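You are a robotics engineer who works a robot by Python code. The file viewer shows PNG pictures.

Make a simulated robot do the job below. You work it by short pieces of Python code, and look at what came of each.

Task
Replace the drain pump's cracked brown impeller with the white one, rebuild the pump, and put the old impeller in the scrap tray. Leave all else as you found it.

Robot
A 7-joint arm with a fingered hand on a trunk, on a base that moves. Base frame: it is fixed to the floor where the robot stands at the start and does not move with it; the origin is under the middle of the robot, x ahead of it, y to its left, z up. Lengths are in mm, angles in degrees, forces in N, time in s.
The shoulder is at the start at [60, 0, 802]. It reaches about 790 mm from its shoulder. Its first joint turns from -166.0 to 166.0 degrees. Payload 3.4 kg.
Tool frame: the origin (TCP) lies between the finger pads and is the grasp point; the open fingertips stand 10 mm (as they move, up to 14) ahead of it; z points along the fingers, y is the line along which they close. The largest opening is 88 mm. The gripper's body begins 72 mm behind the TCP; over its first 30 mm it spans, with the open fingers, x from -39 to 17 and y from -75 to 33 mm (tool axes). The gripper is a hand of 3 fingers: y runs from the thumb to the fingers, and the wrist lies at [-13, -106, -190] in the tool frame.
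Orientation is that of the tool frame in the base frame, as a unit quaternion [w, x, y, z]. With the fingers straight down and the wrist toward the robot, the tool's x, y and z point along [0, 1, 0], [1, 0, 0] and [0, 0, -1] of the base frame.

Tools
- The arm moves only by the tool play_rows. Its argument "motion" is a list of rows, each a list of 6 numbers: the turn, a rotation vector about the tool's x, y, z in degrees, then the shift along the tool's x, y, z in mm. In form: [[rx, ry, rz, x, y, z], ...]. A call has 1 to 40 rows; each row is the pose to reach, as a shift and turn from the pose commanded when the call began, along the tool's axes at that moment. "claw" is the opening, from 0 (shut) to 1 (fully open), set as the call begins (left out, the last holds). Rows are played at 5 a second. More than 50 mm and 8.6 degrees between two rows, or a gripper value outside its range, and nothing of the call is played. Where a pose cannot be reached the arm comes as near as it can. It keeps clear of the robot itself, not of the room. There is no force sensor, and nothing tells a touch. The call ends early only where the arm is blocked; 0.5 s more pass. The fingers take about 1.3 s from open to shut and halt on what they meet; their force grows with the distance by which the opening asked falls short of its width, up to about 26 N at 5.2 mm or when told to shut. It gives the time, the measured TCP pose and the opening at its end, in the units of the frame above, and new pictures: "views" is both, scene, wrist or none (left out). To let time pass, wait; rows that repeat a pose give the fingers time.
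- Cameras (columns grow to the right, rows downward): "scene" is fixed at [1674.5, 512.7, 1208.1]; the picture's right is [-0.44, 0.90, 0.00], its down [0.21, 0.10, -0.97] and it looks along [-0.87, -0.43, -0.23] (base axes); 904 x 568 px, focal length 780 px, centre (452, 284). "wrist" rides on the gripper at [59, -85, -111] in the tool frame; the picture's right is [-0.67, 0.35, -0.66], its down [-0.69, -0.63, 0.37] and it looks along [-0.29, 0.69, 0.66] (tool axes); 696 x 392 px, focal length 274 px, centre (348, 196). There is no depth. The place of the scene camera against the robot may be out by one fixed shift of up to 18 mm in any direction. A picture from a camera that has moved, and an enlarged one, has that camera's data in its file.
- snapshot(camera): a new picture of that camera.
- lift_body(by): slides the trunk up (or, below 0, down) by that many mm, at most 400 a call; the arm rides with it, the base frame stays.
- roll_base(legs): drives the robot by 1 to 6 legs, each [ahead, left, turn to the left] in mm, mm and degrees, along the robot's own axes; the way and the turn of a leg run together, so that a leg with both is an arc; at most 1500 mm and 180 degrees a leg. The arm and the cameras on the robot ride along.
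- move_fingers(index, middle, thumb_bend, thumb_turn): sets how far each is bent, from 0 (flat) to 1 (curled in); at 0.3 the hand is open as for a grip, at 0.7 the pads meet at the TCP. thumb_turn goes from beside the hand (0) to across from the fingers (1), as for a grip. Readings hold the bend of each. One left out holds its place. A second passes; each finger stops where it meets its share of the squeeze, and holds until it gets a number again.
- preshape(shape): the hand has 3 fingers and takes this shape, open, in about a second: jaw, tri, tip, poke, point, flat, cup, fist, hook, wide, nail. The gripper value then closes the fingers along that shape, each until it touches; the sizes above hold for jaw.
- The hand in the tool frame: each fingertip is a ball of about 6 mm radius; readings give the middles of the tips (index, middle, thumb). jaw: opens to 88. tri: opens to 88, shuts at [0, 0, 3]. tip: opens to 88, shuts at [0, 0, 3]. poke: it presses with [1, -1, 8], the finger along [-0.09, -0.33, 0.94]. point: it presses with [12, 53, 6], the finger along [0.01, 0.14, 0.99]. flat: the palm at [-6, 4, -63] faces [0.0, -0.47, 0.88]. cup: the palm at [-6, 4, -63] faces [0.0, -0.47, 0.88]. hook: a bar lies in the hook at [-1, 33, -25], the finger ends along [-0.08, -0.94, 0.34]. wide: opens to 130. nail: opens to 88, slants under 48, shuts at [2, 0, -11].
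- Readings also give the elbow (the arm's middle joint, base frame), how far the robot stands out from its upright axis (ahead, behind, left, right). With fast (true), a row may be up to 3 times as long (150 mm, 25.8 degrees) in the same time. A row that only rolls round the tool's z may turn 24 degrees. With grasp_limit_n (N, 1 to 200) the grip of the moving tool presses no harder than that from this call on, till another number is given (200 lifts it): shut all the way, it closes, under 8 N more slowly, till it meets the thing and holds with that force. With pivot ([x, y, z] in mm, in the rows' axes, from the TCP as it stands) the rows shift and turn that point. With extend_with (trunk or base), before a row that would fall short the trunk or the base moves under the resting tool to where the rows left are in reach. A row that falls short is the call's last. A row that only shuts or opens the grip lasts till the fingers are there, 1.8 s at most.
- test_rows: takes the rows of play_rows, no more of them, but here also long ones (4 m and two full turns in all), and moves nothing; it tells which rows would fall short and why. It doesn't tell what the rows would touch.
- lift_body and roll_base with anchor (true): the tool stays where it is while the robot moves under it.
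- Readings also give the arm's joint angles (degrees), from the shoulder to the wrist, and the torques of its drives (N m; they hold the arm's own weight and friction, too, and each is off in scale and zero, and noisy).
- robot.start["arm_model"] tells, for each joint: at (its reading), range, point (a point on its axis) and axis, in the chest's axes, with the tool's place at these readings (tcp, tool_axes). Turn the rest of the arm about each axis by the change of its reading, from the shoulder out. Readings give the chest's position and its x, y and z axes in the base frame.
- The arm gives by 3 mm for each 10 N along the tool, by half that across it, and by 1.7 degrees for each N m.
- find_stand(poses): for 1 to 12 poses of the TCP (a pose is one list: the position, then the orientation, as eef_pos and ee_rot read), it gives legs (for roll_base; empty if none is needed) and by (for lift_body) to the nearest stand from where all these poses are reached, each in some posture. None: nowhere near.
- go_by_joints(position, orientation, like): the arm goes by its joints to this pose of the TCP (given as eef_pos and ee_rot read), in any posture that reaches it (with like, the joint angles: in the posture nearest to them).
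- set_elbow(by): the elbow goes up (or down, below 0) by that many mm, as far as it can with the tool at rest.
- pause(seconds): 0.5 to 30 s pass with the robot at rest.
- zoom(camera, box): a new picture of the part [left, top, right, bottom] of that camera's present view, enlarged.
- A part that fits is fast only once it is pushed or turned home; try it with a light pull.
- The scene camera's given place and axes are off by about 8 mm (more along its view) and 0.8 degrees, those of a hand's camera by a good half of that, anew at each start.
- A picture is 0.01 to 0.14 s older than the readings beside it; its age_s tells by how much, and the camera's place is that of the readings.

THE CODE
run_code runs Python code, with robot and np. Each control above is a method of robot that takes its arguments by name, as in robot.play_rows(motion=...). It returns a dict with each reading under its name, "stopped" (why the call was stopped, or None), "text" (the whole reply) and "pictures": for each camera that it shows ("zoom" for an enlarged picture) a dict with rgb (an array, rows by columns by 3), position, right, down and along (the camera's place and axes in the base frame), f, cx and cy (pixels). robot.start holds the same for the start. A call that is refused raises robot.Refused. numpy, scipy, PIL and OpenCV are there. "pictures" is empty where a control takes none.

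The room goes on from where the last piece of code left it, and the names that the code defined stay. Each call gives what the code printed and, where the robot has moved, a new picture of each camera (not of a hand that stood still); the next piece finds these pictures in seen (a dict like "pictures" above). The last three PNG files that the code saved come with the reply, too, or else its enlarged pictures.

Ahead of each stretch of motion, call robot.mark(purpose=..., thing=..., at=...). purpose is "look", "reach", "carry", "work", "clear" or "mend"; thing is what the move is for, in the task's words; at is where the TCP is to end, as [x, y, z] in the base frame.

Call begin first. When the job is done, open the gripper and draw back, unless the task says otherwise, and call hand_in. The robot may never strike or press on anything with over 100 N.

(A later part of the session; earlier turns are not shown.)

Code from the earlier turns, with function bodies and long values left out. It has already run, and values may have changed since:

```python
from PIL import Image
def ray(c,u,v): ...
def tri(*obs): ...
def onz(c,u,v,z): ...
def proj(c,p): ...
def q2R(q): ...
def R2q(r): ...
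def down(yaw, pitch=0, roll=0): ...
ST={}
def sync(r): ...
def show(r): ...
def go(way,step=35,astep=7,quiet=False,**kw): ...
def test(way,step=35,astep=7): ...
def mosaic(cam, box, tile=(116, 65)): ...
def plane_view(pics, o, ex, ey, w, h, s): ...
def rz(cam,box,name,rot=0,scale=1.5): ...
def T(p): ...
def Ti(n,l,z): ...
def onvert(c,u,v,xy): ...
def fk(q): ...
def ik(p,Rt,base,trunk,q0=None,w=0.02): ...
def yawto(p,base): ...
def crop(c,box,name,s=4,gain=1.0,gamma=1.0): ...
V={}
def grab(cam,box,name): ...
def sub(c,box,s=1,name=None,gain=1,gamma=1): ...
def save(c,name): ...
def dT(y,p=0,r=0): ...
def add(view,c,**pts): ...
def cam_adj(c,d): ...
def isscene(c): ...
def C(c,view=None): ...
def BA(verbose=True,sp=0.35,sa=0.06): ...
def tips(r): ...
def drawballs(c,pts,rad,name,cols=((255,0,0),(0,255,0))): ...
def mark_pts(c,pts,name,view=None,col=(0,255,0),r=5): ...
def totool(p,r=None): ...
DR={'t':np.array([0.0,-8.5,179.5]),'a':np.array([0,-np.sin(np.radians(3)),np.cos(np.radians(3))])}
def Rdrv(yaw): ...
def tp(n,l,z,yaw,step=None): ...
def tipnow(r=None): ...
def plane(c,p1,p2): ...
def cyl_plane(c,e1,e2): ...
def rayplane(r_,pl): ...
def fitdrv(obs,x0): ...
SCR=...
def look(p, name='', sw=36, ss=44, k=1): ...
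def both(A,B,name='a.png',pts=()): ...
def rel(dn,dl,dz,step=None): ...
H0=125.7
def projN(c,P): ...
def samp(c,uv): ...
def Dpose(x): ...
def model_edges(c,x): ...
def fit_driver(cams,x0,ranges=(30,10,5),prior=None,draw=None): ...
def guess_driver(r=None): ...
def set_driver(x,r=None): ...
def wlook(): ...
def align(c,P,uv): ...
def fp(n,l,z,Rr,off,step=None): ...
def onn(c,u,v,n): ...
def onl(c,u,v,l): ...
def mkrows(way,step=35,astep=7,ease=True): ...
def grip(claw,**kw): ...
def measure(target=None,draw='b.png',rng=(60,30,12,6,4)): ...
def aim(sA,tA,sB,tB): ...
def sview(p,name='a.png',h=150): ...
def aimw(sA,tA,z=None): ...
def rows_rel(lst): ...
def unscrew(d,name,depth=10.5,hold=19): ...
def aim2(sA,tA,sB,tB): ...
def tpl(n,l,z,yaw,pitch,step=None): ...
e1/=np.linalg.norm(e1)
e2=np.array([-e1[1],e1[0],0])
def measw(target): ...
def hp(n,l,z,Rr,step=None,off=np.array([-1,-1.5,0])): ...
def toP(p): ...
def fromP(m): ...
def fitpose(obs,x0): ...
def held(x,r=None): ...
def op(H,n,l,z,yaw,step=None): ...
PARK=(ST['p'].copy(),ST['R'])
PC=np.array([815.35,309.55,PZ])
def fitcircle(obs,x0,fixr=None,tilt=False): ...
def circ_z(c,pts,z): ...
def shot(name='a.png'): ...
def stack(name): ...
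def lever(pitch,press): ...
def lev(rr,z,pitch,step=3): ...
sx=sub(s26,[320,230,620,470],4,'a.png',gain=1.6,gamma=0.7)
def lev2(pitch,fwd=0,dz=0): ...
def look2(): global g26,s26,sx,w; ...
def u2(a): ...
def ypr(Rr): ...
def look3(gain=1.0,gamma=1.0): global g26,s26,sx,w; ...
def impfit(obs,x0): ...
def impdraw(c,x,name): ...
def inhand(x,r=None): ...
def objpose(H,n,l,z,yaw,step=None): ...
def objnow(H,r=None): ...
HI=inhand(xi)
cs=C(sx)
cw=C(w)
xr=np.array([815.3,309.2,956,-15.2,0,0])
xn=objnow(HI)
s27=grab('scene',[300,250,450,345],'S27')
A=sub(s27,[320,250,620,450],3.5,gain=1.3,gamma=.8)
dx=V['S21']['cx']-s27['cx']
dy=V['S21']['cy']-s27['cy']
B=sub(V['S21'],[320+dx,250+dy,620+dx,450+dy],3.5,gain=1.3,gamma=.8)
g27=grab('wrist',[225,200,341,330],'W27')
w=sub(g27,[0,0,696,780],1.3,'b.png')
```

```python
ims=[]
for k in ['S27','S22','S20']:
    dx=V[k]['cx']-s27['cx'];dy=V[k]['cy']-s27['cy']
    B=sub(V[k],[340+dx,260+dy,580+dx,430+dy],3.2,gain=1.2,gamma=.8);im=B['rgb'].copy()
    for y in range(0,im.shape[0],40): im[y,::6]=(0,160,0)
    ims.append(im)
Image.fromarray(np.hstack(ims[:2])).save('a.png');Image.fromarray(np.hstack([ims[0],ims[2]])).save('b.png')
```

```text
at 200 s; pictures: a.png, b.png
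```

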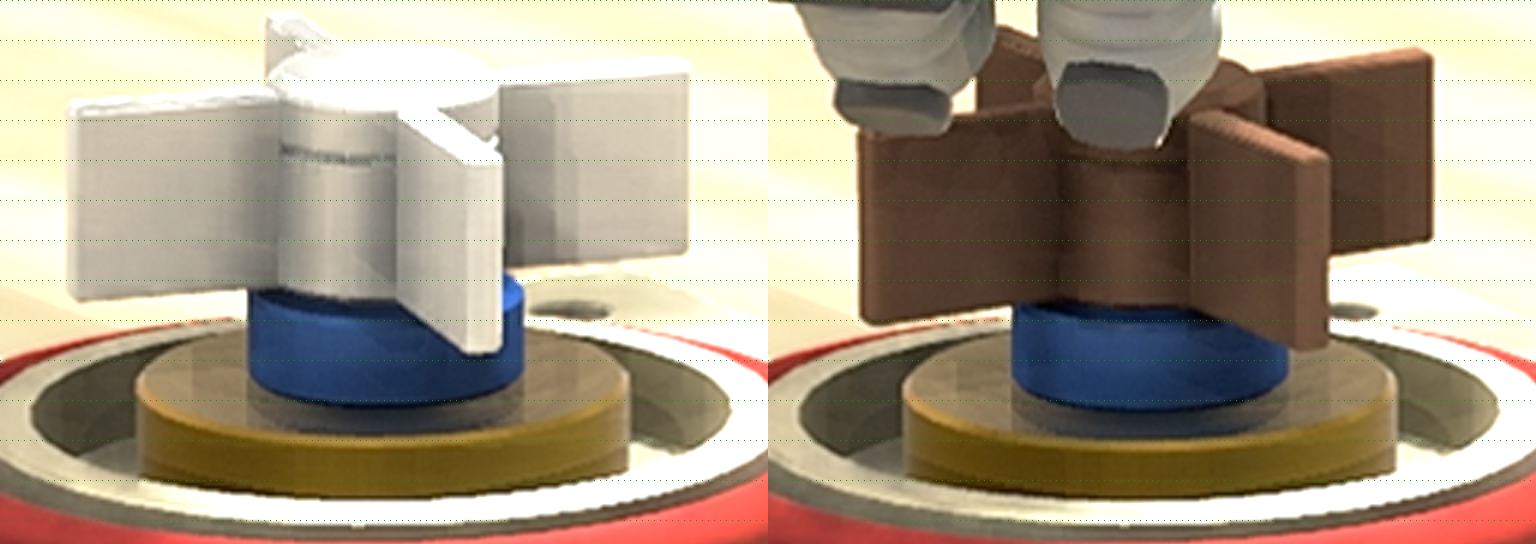

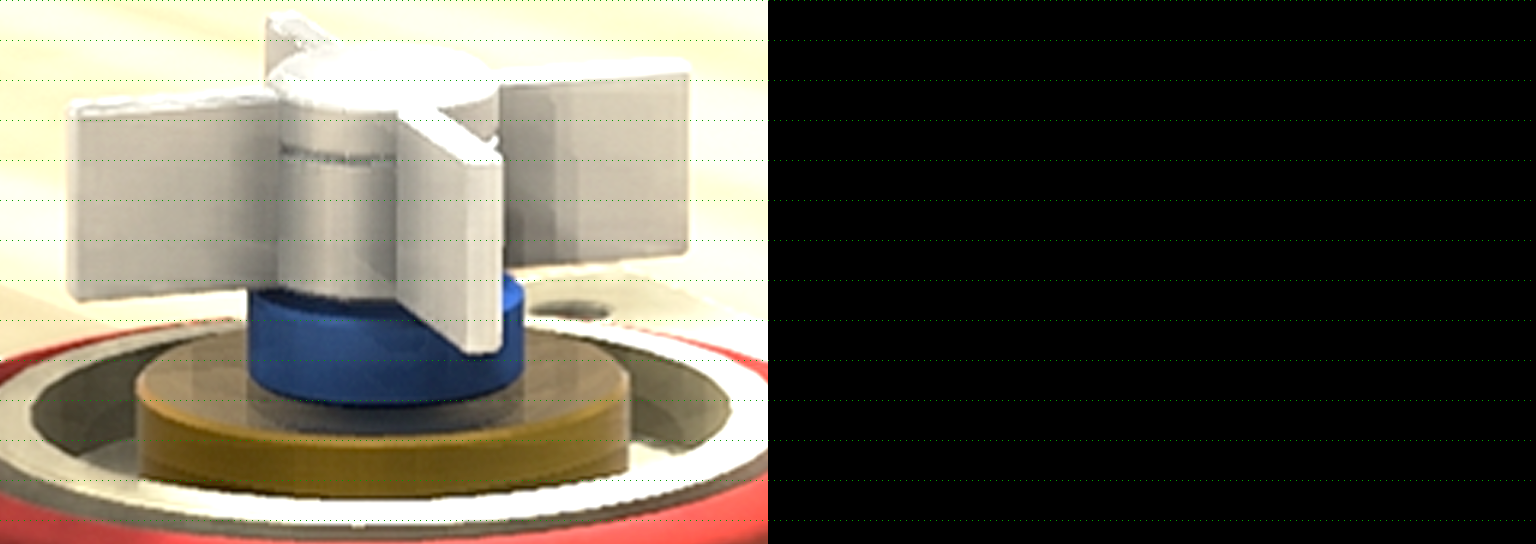

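```python
print(T(PARK[0]),ypr(PARK[1]) ,H0,DR,SCR,e1,e2)
```

```text
[790.6 -73.9 940.5] [ 9.3  4.8 -6.3] 125.7 {'t': array([ -0.9,  -4. , 180.7]), 'a': array([ 0., -0.,  1.]), 'yaw': np.float64(0.25859156242229453)} {'FL': array([785.2, 349.1, 952. ]), 'FR': array([775.8, 279.8, 952. ]), 'BL': array([855. , 339.7, 952. ]), 'BR': array([845.6, 270.8, 952. ])} [ 1.  -0.1  0. ] [0.1 1.  0. ]
at 200 s; pictures: none, as the robot has not moved
```

```python
RP=PARK[1];pP=np.array(PARK[0])
way=[(Ti(805,200,1025),dT(20,2,-2),45),(Ti(793,0,1025),dT(12,4,-5),45),(pP+[0,0,68],RP,30)]
test(way)
robot.mark(purpose='reach',thing='pump housing',at=[float(a) for a in pP])
r=go(way,claw=1.0,grasp_limit_n=200)
sh=grab('scene',[165,215,315,320],'Sh');sh2=sub(sh,[130,80,720,610],1.9,'a.png',gain=1.15,gamma=.85)
gh=grab('wrist',[190,170,420,392],'Wh');wh2=sub(gh,[0,0,1380,1332],0.85,'b.png',gain=1.15,gamma=.85)
```

```text
11 every row is in reach
fingertips at the last pose, as now bent (base frame): [[743.0, -341.0, 1006.0], [740.0, -354.0, 1008.0], [693.0, -336.0, 1004.0]]
{'stopped': None, 'clock': 202.8, 'eef_pos': [716.9, -340.2, 1007.5], 'ee_rot': [0.068, 0.769, 0.635, -0.014], 'width': 79.9, 'bend': [0.31, 0.3, 0.35, 0.97], 'joint angles': [39.9, 47.8, 7.6, 62.0, 31.0, 40.0, -66.6], 'joint torques': [-0.71, -13.82, 1.12, -5.6, 0.23, -0.37, 0.06], 'robot x, y, heading': [251.4, 139.5, -20.4], 'trunk travel left (down, up)': [-583.0, 7.0], 'elbow': [417.8, -64.8, 1259.0]}
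err [-0.7 -0.4 -1. ] [ 0.  -0.2  0.1]
at 209 s; pictures: scene, wrist, a.png, b.png
```

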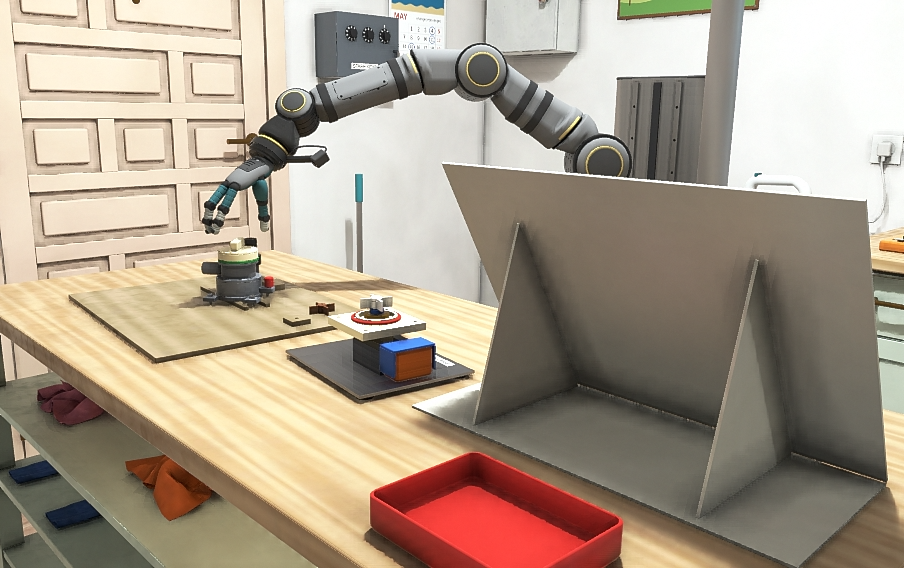

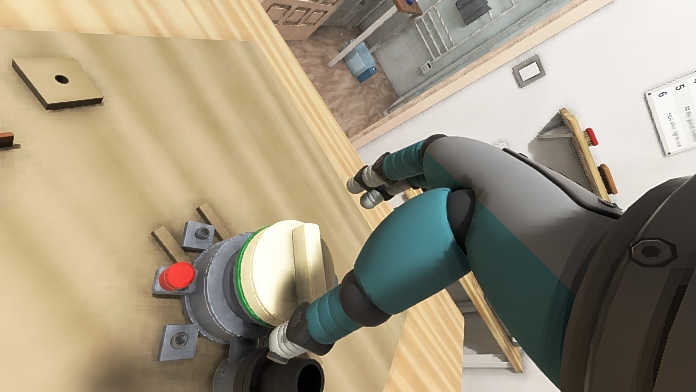

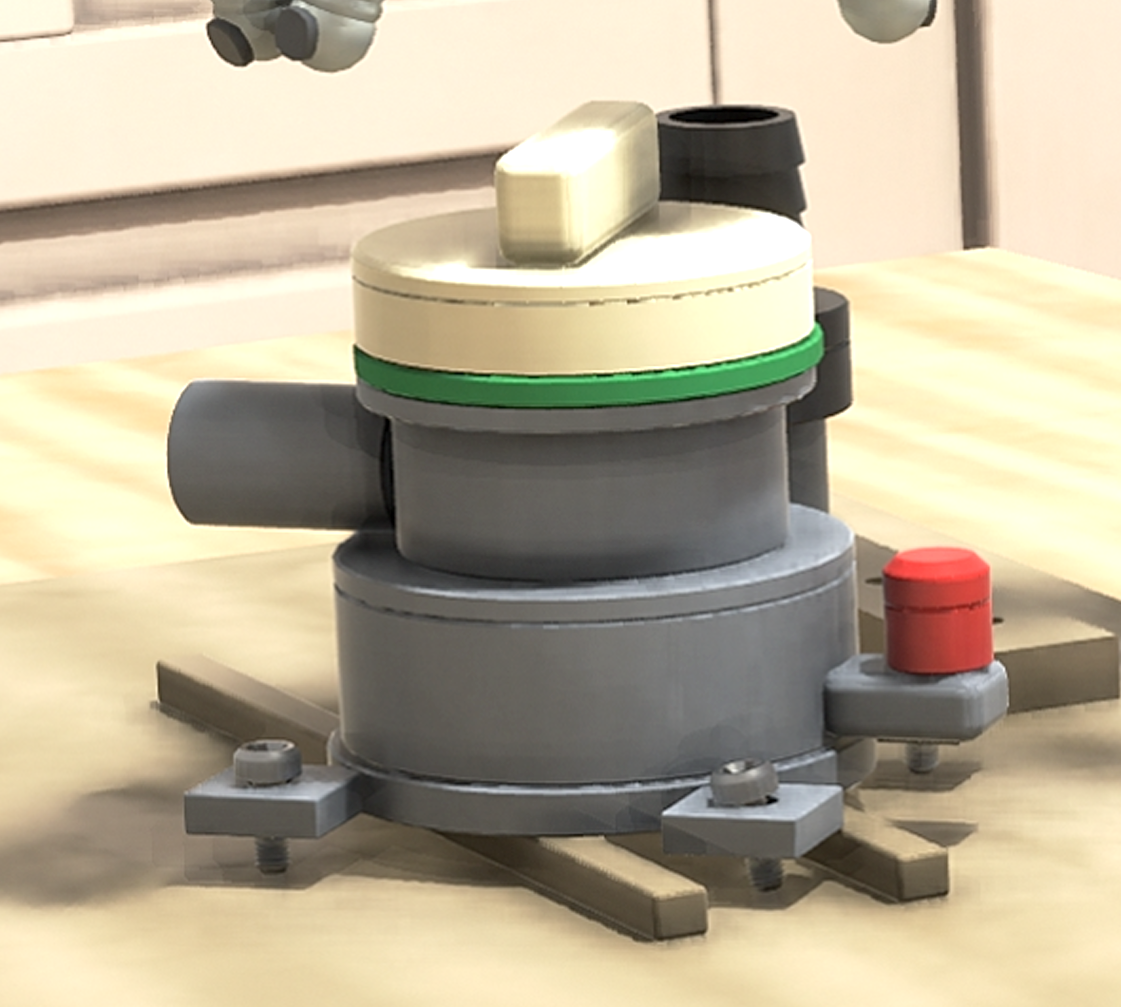

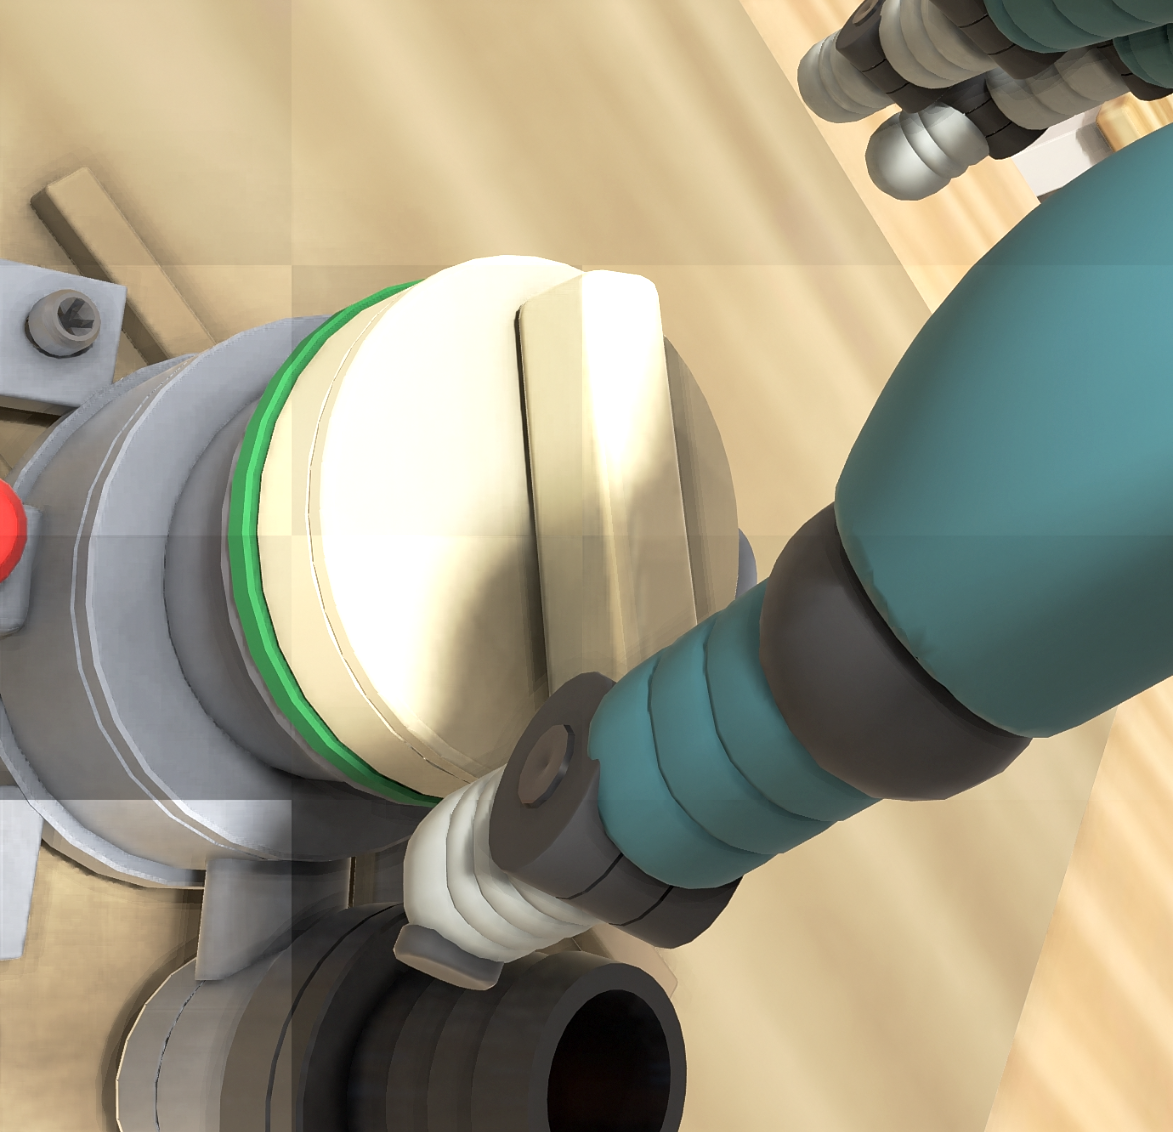

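```python
z=robot.snapshot(camera='wrist');print(z['text'])
gh=grab('wrist',[130,195,340,392],'Wh');wh2=sub(gh,[0,0,1260,1182],0.9,'b.png',gain=1.15,gamma=.85)
```

```text
taken
at 214 s; pictures: b.png
```

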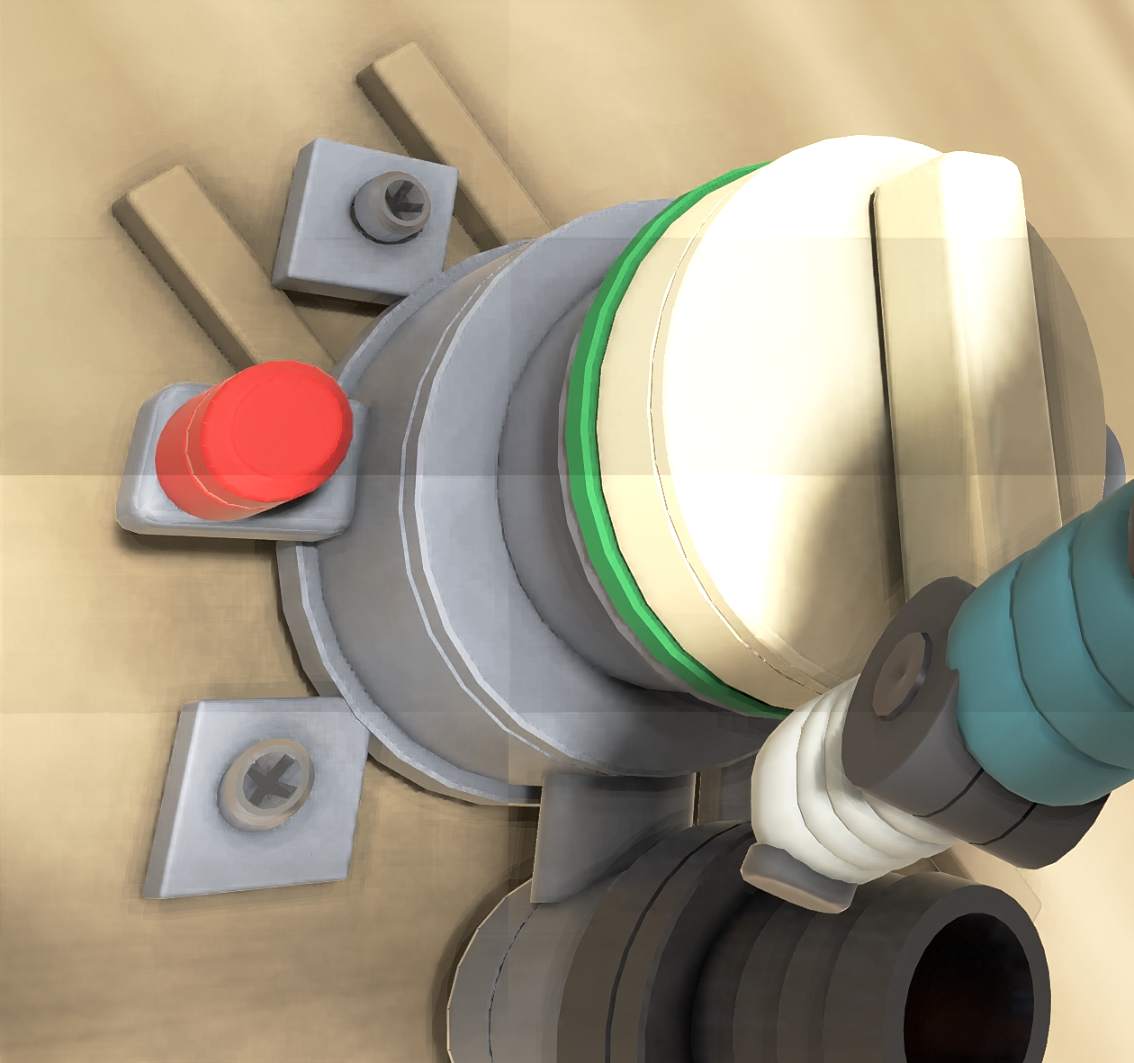

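```python
cs=C(sh2);cw=C(wh2)
obs=[(cs,(43.5,43.5,6.2),(186,793)),(cs,(25.5,43.5,6.2),(316,801)),(cs,(-25.5,43.5,6.2),(664,813)),(cs,(-43.5,43.5,6.2),(796,823)),(cs,(-43.5,25.5,6.2),(842,788)),(cs,(-50.4,.7,34.1),(936,558)),(cs,(-.7,-58.3,87),(725,116)),
(cw,(-43.5,43.5,6.2),(316,138)),(cw,(-25.5,43.5,6.2),(459,167)),(cw,(-43.5,25.5,6.2),(286,278)),(cw,(-43.5,-25.5,6.2),(197,701)),(cw,(-43.5,-43.5,6.2),(160,898)),(cw,(-25.5,-43.5,6.2),(347,878)),(cw,(-50.4,.7,34.1),(281,427)),(cw,(-.7,-58.3,87),(969,1012))]
xh=fitpose(obs,np.r_[Ti(795,-81,894),0,0,-48.5])
o,Rh=Dpose(xh)
Rr=PARK[1];print('housing origin in PARK tool',Rr.inv().apply(o-pP),'neck',Rr.inv().apply(o+Rh.apply([0,0,47])-pP))
for nm,m in [('hose top',(-.7,-58.3,87)),('hose mid',(-.7,-58.3,60)),('hose low',(-.7,-58.3,40)),('plug',(-50.4,.7,34)),('nozzle',(59,0,46)),('nozzle',(35,0,46)),('handle',(0,22,91)),('handle',(0,-22,91))]:
    print(nm,Rr.inv().apply(o+Rh.apply(m)-pP))
print(ST['last']['fingertips'])
```

```text
pose [793.8 -80.9 894.2] lean [0.2 0.1] yaw -48.8 res [ -0.   2.  -5.  -1.   4.   1.  -2.  -4.  -4.  -0.  -1.  -1.  -3.  -6.
  -4.   4. -12.   4.   1.  -5.   3.  10.   3.  -2.  -8.  -2.  -3.  -5.
  -2.   2.]
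housing origin in PARK tool [-2.3 -1.8 46.9] neck [-7.4  2.3  0.3]
hose top [-42.2 -44.  -40.3]
hose mid [-39.3 -46.3 -13.6]
hose low [-37.1 -48.    6.2]
plug [ 36.7 -24.8   6.3]
nozzle [-56.8  33.2   9.4]
nozzle [-36.6  20.6   6.1]
handle [ -0.4  24.7 -42.9]
handle [-23.8 -12.6 -43.6]
[[4.9, 49.2, 1.3], [-9.5, 50.1, 3.4], [0.1, -50.6, 1.1]]
at 214 s; pictures: none, as the robot has not moved
```

```python
neck=o+Rh.apply([0,0,47.5])
pG=neck-RP.apply([-3.5,1.0,0.8]);print(T(pG))
way=[(pG+RP.apply([0,0,-45])*[0.5,0.5,1],RP,20),(pG+[0,0,15],RP,20),(pG+[0.6,0.3,0.6],RP,12)]
r=go(way);print(r['fingertips'],totool(neck))
r=grip(0);r=grip(0)
sh=grab('scene',[165,215,315,320],'Sh');sh2=sub(sh,[130,80,720,610],1.9,'a.png',gain=1.15,gamma=.85)
```

```text
[792.3 -77.4 942. ]
{'stopped': None, 'clock': 217.8, 'eef_pos': [718.7, -344.4, 941.3], 'ee_rot': [0.069, 0.769, 0.635, -0.014], 'width': 79.9, 'bend': [0.31, 0.3, 0.35, 0.97], 'joint angles': [41.6, 54.7, 10.6, 62.8, 32.7, 33.3, -72.5], 'joint torques': [-0.39, -13.35, 1.43, -5.95, 0.24, -0.24, 0.04], 'robot x, y, heading': [251.4, 139.5, -20.4], 'trunk travel left (down, up)': [-583.0, 7.0], 'elbow': [422.3, -80.8, 1233.5]}
err [ 0.  -1.  -1.3] [-0.1 -0.3  0.1]
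[[4.9, 49.2, 1.3], [-9.5, 50.1, 3.4], [0.1, -50.6, 1.1]] [-3.1  0.3 -0. ]
grip 50.4 [0.48, 0.5, 0.45, 0.99] [[4.5, 31.0, 3.1], [-9.1, 28.1, 3.0], [0.7, -35.1, 2.6]] None
grip 41.7 [0.52, 0.5, 0.55, 1.0] [[4.7, 26.5, 2.9], [-9.1, 28.1, 3.0], [-0.1, -31.1, 2.5]] None
at 220 s; pictures: scene, wrist, a.png
```

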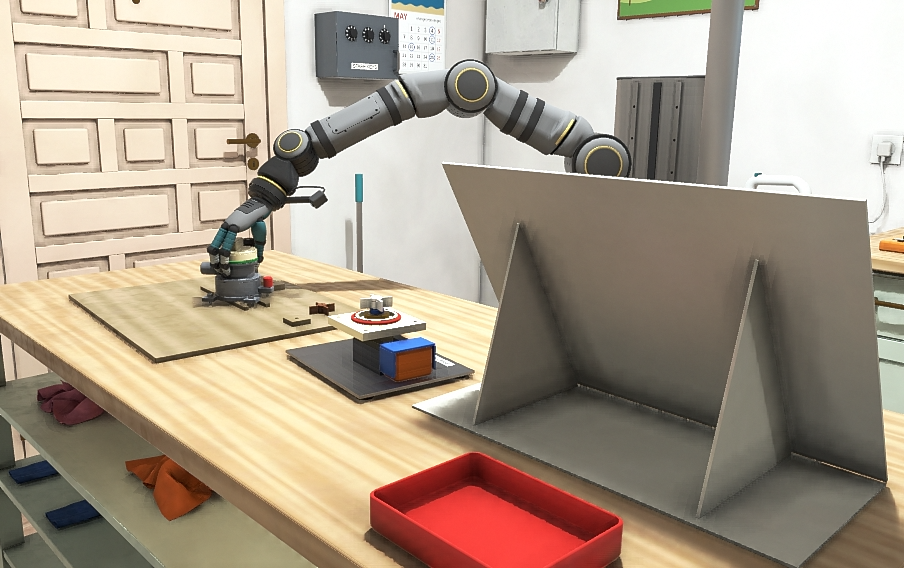

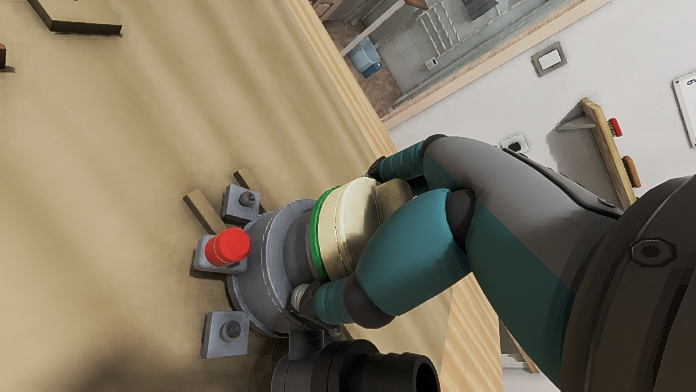

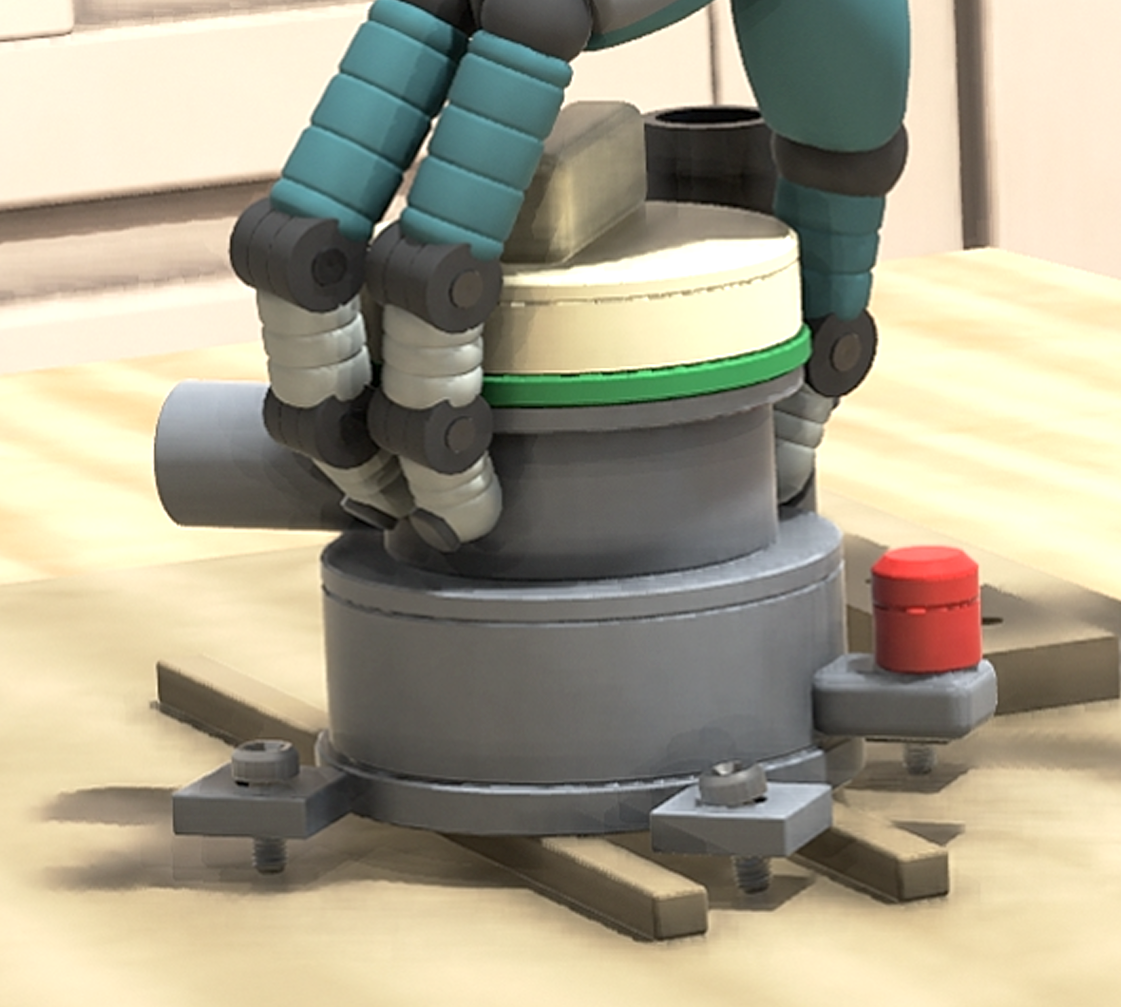

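```python
xh2=xh.copy();xh2[:3]+=Ti(1.2,-0.9,0)
HH=held(xh2)
way=[op(HH,795,-81.5,915,-48.8,14),op(HH,796,-40,965,-43,30),op(HH,805,130,1000,-25,40),op(HH,PC[0]-1,PC[1]-30,998,-9,30),op(HH,PC[0],PC[1],988,-7.5,15)]
test(way)
robot.mark(purpose='carry',thing='pump housing',at=[float(a) for a in op(HH,PC[0],PC[1],942,-7.5)[0]])
r=go(way,astep=5);print(r['fingertips'])
def lookh():
    global sh2,wh2
    sh=grab('scene',[300,190,450,345],'Sh');sh2=sub(sh,[100,60,800,900],1.4,'a.png',gain=1.15,gamma=.85)
    gh=grab('wrist',[150,150,375,392],'Wh');wh2=sub(gh,[0,0,1350,1452],0.85,'b.png',gain=1.15,gamma=.85)
lookh()
```

```text
16 every row is in reach
fingertips at the last pose, as now bent (base frame): [[889.0, 32.0, 1033.0], [897.0, 20.0, 1035.0], [842.0, -2.0, 1029.0]]
{'stopped': None, 'clock': 224.4, 'eef_pos': [868.0, 15.4, 1033.5], 'ee_rot': [0.071, 0.496, 0.865, 0.013], 'width': 41.4, 'bend': [0.52, 0.5, 0.55, 1.0], 'joint angles': [13.5, 36.9, 20.8, 77.2, 26.2, 38.1, -69.7], 'joint torques': [-0.12, -12.95, 2.2, -6.59, 0.35, -0.41, 0.05], 'robot x, y, heading': [251.4, 139.5, -20.4], 'trunk travel left (down, up)': [-583.0, 7.0], 'elbow': [462.5, 28.3, 1299.8]}
err [ 0.1  0.4 -0.9] [-0.1 -0.1 -0. ]
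[[4.7, 26.5, 2.9], [-9.7, 27.6, 3.2], [1.7, -29.2, 1.2]]
at 224 s; pictures: scene, wrist, a.png, b.png
```

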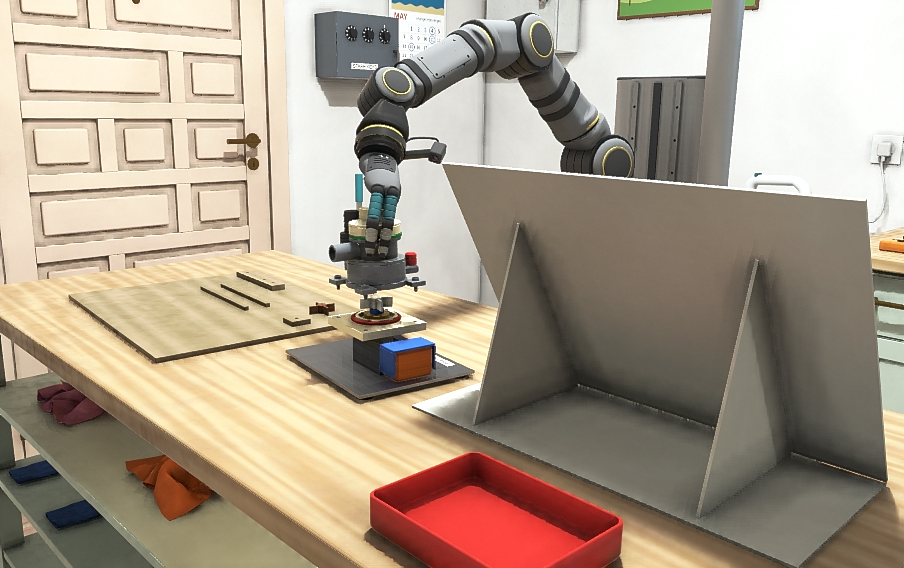

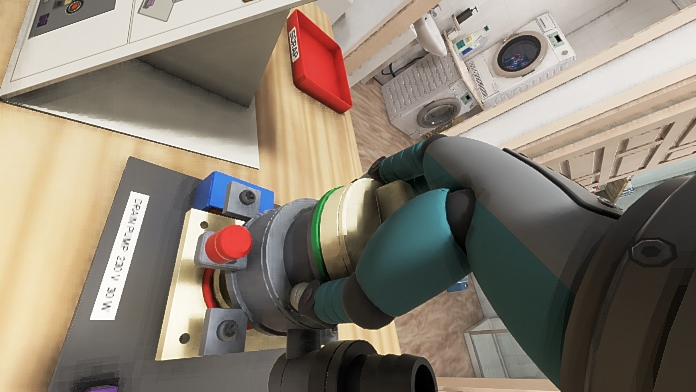

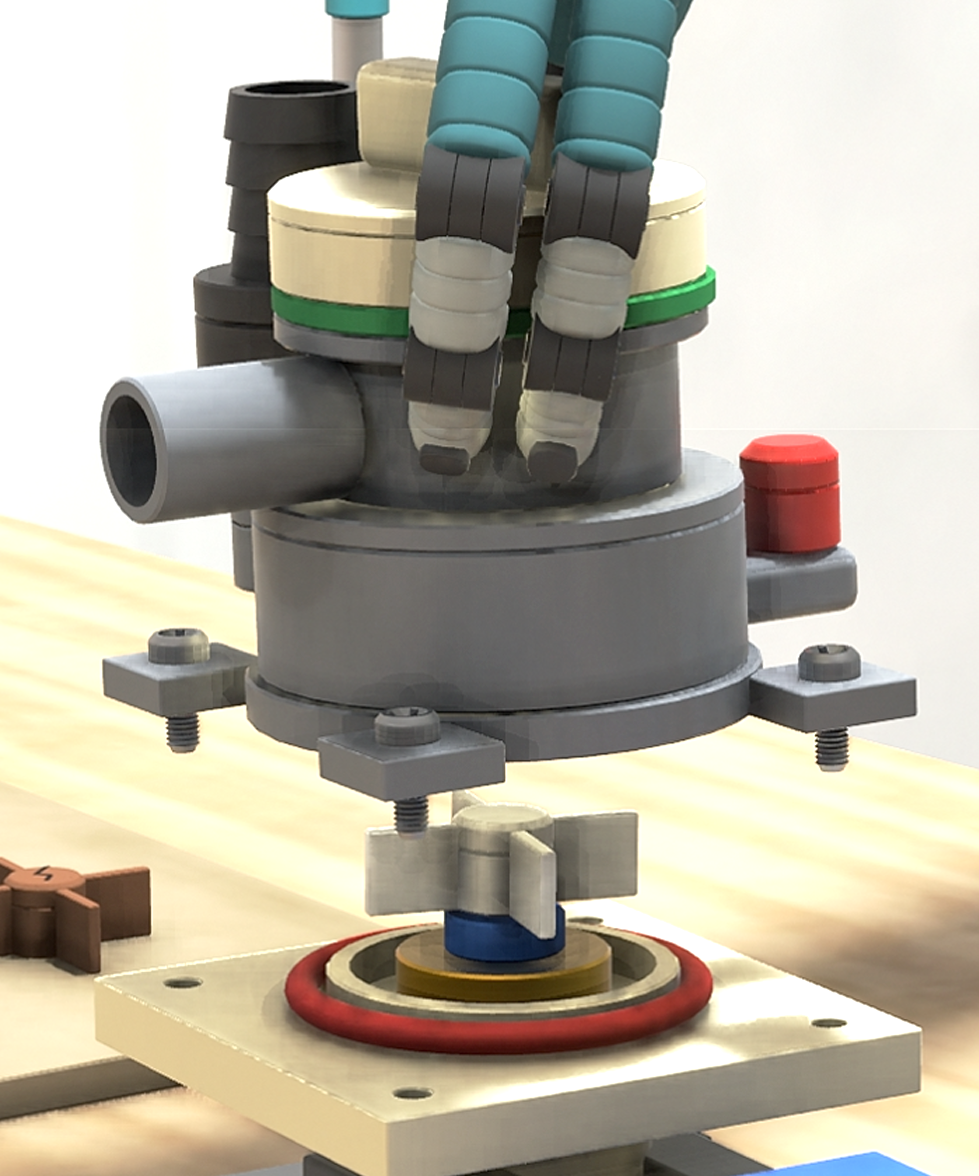

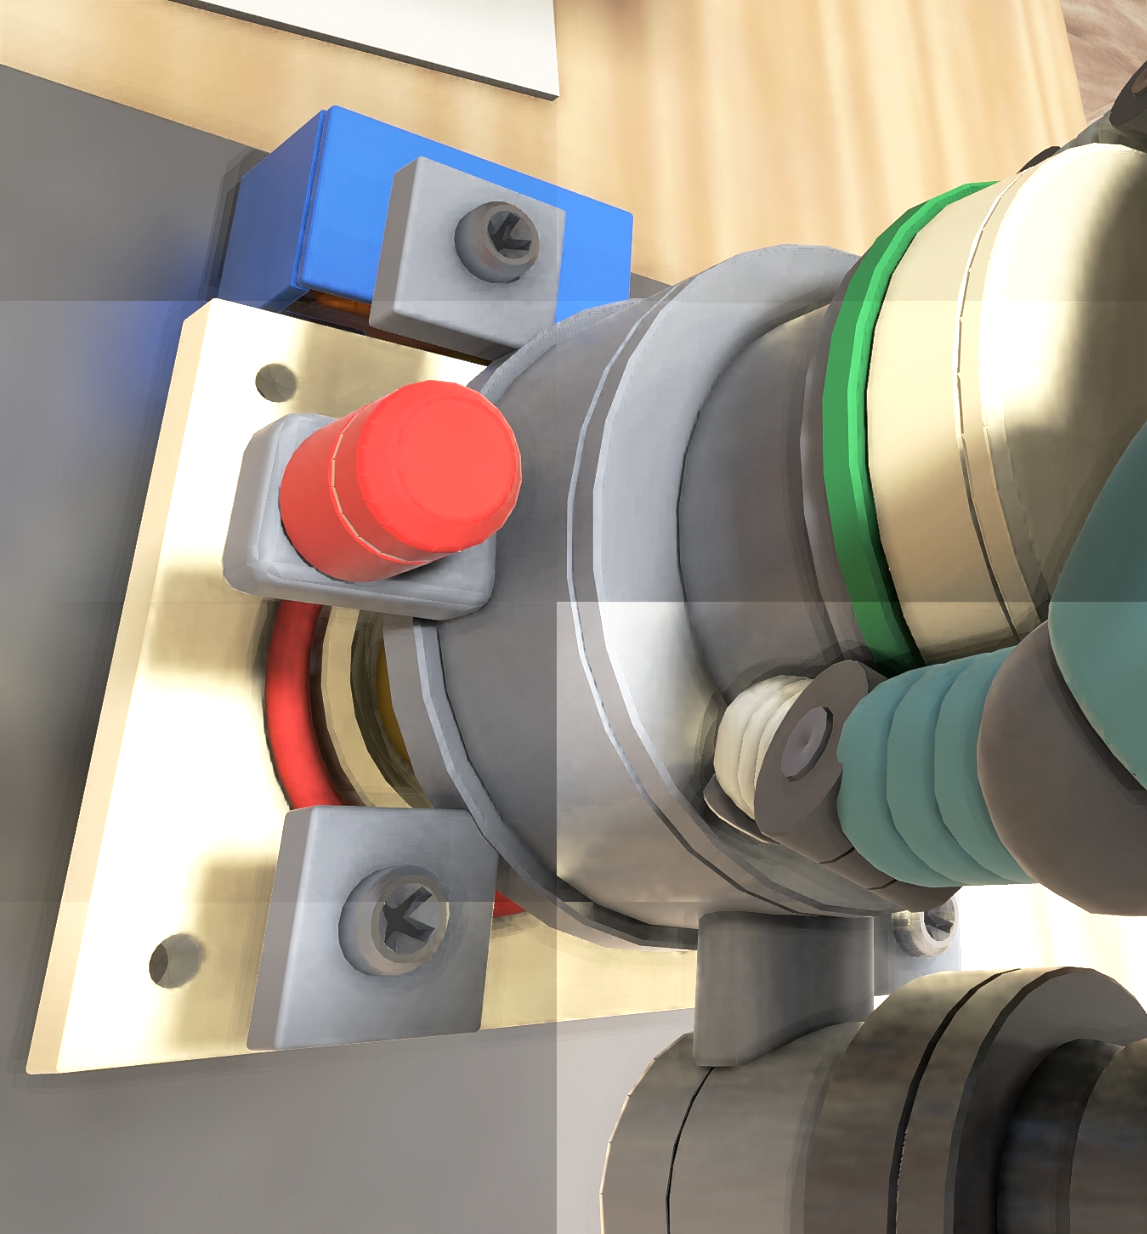

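```python
cs=C(sh2);cw=C(wh2)
obsH=[(cs,(43.5,-43.5,6.2),(104,659)),(cs,(43.5,-25.5,6.2),(164,680)),(cs,(43.5,25.5,6.2),(320,736)),(cs,(43.5,43.5,6.2),(387,763)),(cs,(25.5,43.5,6.2),(505,745)),(cs,(-25.5,43.5,6.2),(805,698)),(cs,(-43.5,43.5,6.2),(916,680)),(cs,(-50.4,.7,34.1),(789,441)),(cs,(-.7,-58.3,87),(293,88)),
(cw,(-43.5,43.5,6.2),(422,156)),(cw,(-25.5,43.5,6.2),(565,212)),(cw,(-43.5,25.5,6.2),(390,314)),(cw,(-43.5,-25.5,6.2),(310,807)),(cw,(-43.5,-43.5,6.2),(276,1047)),(cw,(-25.5,-43.5,6.2),(480,1029)),(cw,(-50.4,.7,34.1),(458,462))]
xh=fitpose(obsH,np.r_[Ti(815,309,988),0,0,-7.5])
obsP=[(cs,(35,-35,0),(182,983)),(cs,(35,35,0),(412,1093)),(cs,(-35,35,0),(829,1022)),(cs,(-35,-35,0),(585,920)),(cw,(-35,35,0),(276,382)),(cw,(-35,-35,0),(176,960))]
xp=fitpose(obsP,np.r_[Ti(815,309,942),0,0,-7.5])
o,Rh=Dpose(xh)
for nm,m,uv in [('BR',(35,-35,-7.5),(182,750)),('BL',(35,35,-7.5),(412,833)),('FL',(-35,35,-7.5),(832,769))]:
    print(nm,proj(cs,o+Rh.apply(m)),uv)
for nm,m,uv in [('FR',(-35,-35,10),(410,917)),('FL',(-35,35,10),(510,235))]:
    print(nm,proj(cw,o+Rh.apply(m)),uv)
```

```text
pose [813.8 308.  986.5] lean [ 1.4 -1.6] yaw -8.2 res [ -1.   2.  -6.   1.   4.   4.  -1.  -1.  -6.  -2.   1.  -6.  -5.  -6.
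  -1.   0.   0.  -2.  -6.   7. -12.   2.   3.  -6.   3.  12.   2.  -3.
 -12.  -3. -12.  -4.]
pose [815.  308.5 941.8] lean [ 0.1 -0.1] yaw -7.8 res [-0.  0.  0. -0. -3. -1. -2. -1. -2.  0. -1. -4.]
BR [185.4 751.7] (182, 750)
BL [414.  837.6] (412, 833)
FL [833.1 764.2] (832, 769)
FR [407.7 928.7] (410, 917)
FL [493.7 242.7] (510, 235)
at 224 s; pictures: none, as the robot has not moved
```

```python
def fixm(m): return tuple({43.5:43.8,25.5:26.0}.get(abs(a),abs(a))*np.sign(a) for a in m)
obs2=[(c,fixm(m),uv) for c,m,uv in obsH]+[(cs,(35,-35,-7.5),(182,750)),(cs,(35,35,-7.5),(412,833)),(cs,(-35,35,-7.5),(832,769))]
xh=fitpose(obs2,xh)
HH=held(xh);tp_=T(xp[:3])
way=[op(HH,tp_[0]+.2,tp_[1]+.3,976,-7.7,8),op(HH,tp_[0]+.2,tp_[1]+.3,953,-7.7,8)]
r=go(way,astep=2);print(r['fingertips'],objnow(HH))
def lookh():
    global sh2,wh2
    sh=grab('scene',[300,250,450,345],'Sh');sh2=sub(sh,[130,100,790,560],1.8,'a.png',gain=1.15,gamma=.85)
    gh=grab('wrist',[170,165,286,375],'Wh');wh2=sub(gh,[0,0,696,1260],0.95,'b.png',gain=1.15,gamma=.85)
lookh()
```

```text
pose [814.3 308.2 986.5] lean [ 1.1 -1.6] yaw -8.1 res [ -5.   1. -11.  -1.   2.   4.  -3.  -1.  -9.  -1.   4.  -5.  -4.  -3.
  -2.   2.   1.  -2.  -6.   4. -13.  -1.   3. -10.   3.  16.   2.  -1.
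 -13.  -1. -11.  -5.   1.   1.   0.   4.  -1.  -3.]
{'stopped': None, 'clock': 226.2, 'eef_pos': [868.5, 17.0, 999.0], 'ee_rot': [0.082, 0.49, 0.868, 0.0], 'width': 41.3, 'bend': [0.52, 0.5, 0.55, 1.0], 'joint angles': [13.8, 39.2, 21.8, 80.4, 26.2, 32.4, -73.2], 'joint torques': [-0.18, -13.22, 2.43, -6.11, 0.33, -0.4, 0.03], 'robot x, y, heading': [251.4, 139.5, -20.4], 'trunk travel left (down, up)': [-583.0, 7.0], 'elbow': [472.3, 22.7, 1293.8]}
err [-0.2 -0.2 -0.9] [-0.1  0.1  0.2]
[[4.7, 26.5, 2.9], [-9.7, 27.6, 3.2], [-0.1, -30.8, 2.2]] [815.1 308.5 952.1  -7.5   0.1  -0.1]
at 226 s; pictures: scene, wrist, a.png, b.png
```

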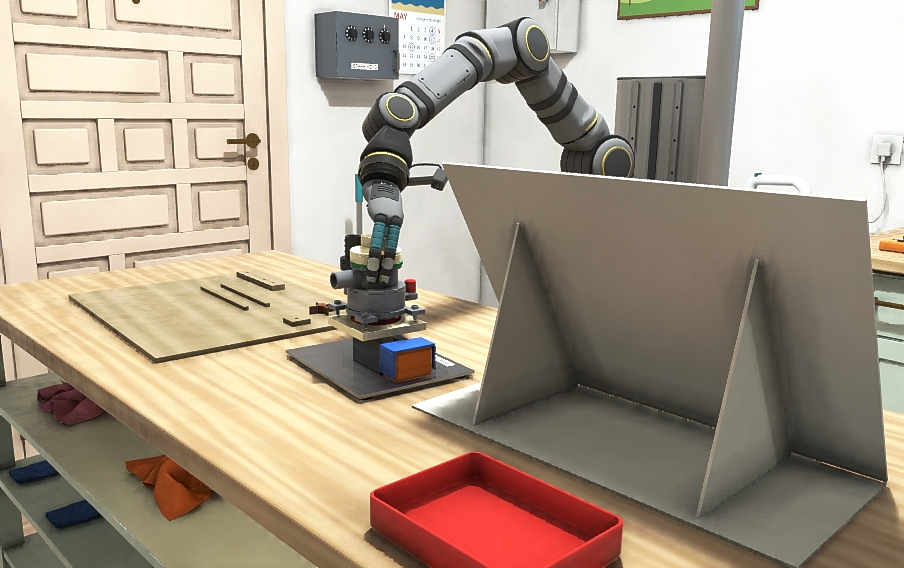

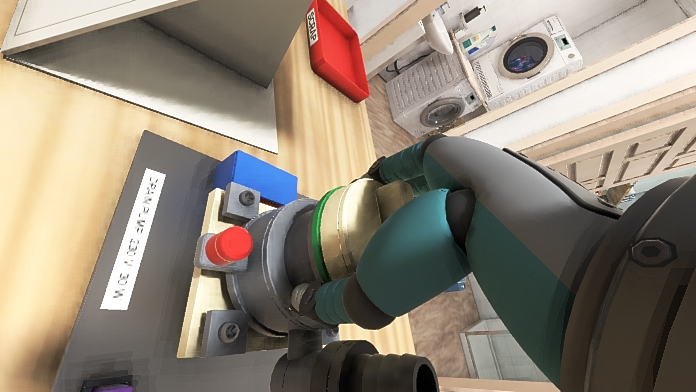

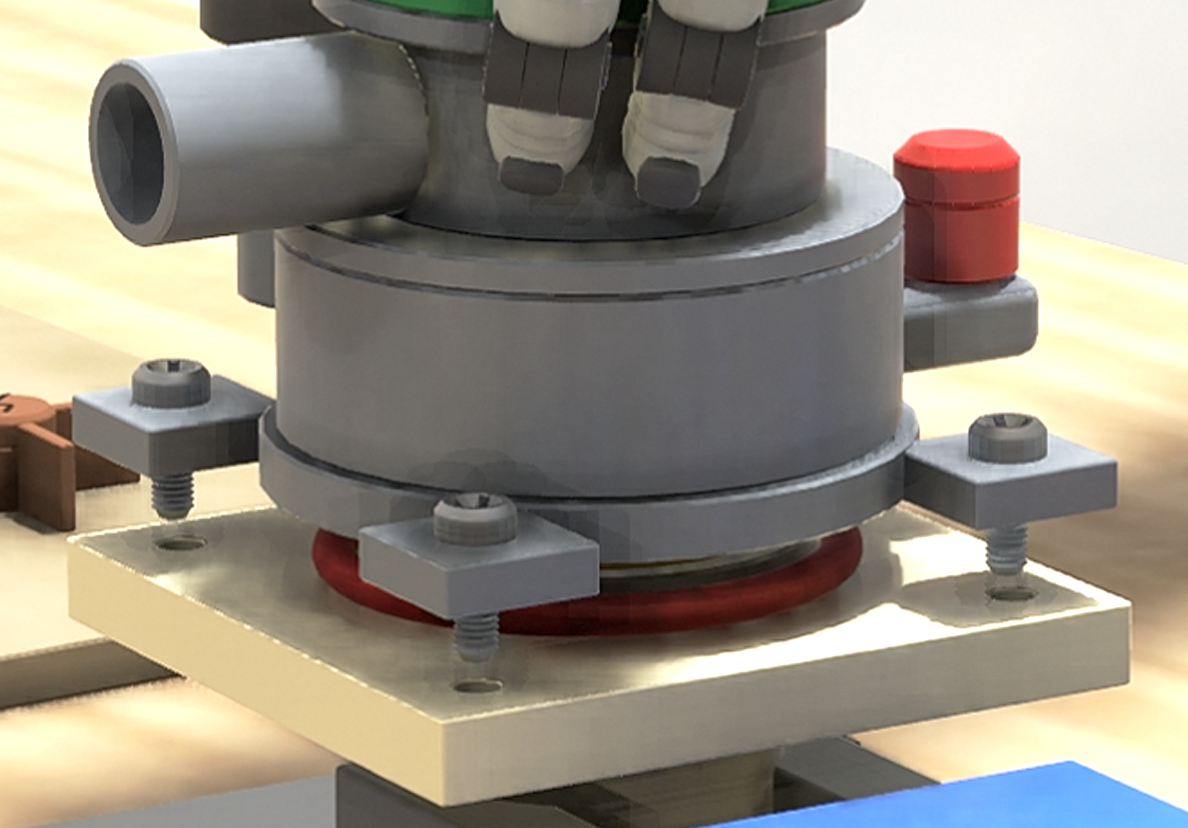

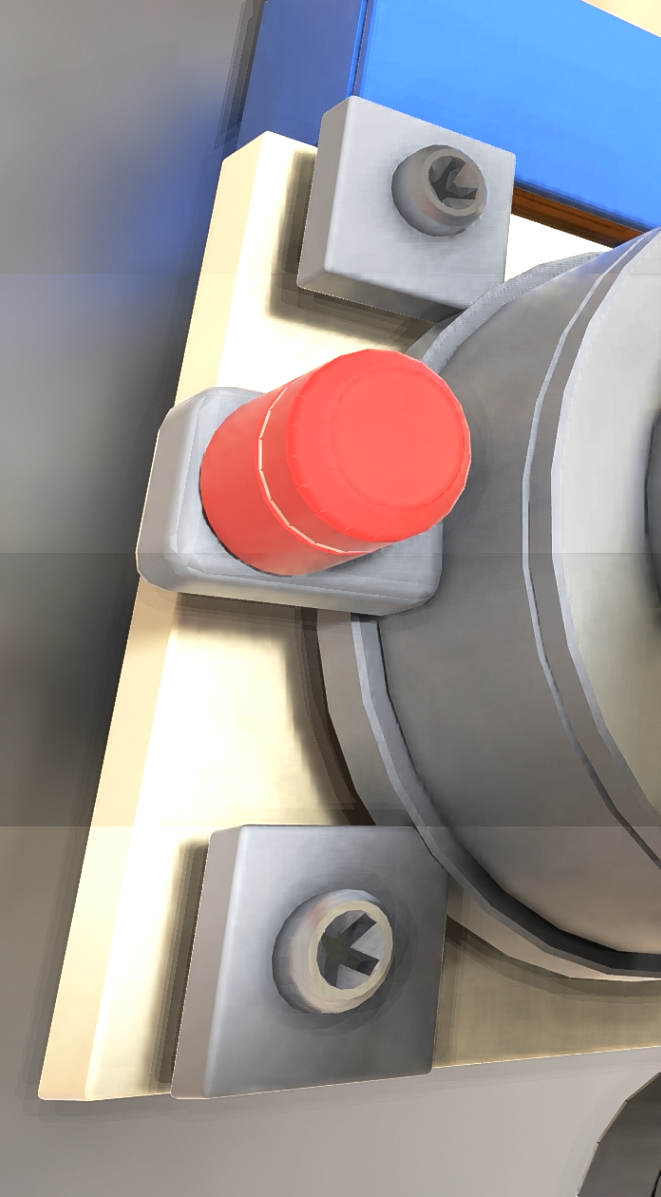

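```python
cs=C(sh2);cw=C(wh2)
for uv in [(69,537),(444,722),(1130,603)]: print(toP(onz(cs,*uv,941.8)))
for uv in [(267,131),(89,1101)]: print(toP(onz(cw,*uv,941.8)))
hs=45
obsP=[(cs,(35,-35,0),(183,543)),(cs,(35,35,0),(478,686)),(cs,(-35,35,0),(1014,594)),(cs,(hs,-hs,0),(69,537)),(cs,(hs,hs,0),(444,722)),(cs,(-hs,hs,0),(1130,603)),(cw,(-hs,hs,0),(267,131)),(cw,(-hs,-hs,0),(89,1101))]
xp=fitpose(obsP,xp)
a,b=43.6,25.2
obsH=[(cs,(a,-a,6.2),(73,396)),(cs,(a,-b,6.2),(149,430)),(cs,(a,b,6.2),(360,528)),(cs,(a,a,6.2),(446,567)),(cs,(b,a,6.2),(598,546)),(cs,(-b,a,6.2),(975,484)),(cs,(-a,a,6.2),(1116,461)),
(cw,(-a,a,6.2),(354,96)),(cw,(-b,a,6.2),(516,154)),(cw,(-a,b,6.2),(321,272)),(cw,(-a,-b,6.2),(243,826)),(cw,(-a,-a,6.2),(205,1097)),(cw,(-b,-a,6.2),(431,1073))]
xh=fitpose(obsH,np.r_[Ti(815,309,952),0,0,-7.5])
print(T(xp[:3]-xh[:3]))
```

```text
[ 44.3 -45.5  -0.2]
[45.  44.3 -0.2]
[-44.6  44.8  -0.2]
[-44.9  44.4  -0.2]
[-45.3 -44.9  -0.2]
pose [815.2 309.3 941.9] lean [-0.   0.1] yaw -7.8 res [-0.  0.  1.  0. -2.  1. -3. -1. -0.  0.  3. -0.  1. -5. -1.  1.]
pose [815.2 308.6 952.3] lean [-0.4  0.3] yaw -7.5 res [ 2. -0.  1. -0.  4.  1.  1. -0. -4. -2.  4.  1. -2.  3.  1.  1. -2.  0.
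  9. -7.  2.  9.  1. -0. -5.  0.]
[  0.    0.8 -10.4]
at 226 s; pictures: none, as the robot has not moved
```

```python
print(ST['last']['joint torques'])
r=rows_rel([(-.2,.7,-1.5),(-.2,.7,-3.5),(-.2,.7,-6),(-.2,.7,-8.5),(-.2,.7,-11),(-.2,.7,-13)])
print(objnow(HH))
lookh()
```

```text
[-0.18, -13.22, 2.43, -6.11, 0.33, -0.4, 0.03]
t 228.0 tip [837.  303.4 809.4] err [-0.1 -1.6  1. ] [-0.12, -11.43, 1.11, -5.37, -0.02, -0.3, -0.02] [[4.7, 22.9, 2.6], [-9.7, 26.6, 2.9], [1.0, -26.0, 1.9]]
[814.8 307.7 941.   -7.7   0.2  -0.2]
at 228 s; pictures: scene, wrist, a.png, b.png
```

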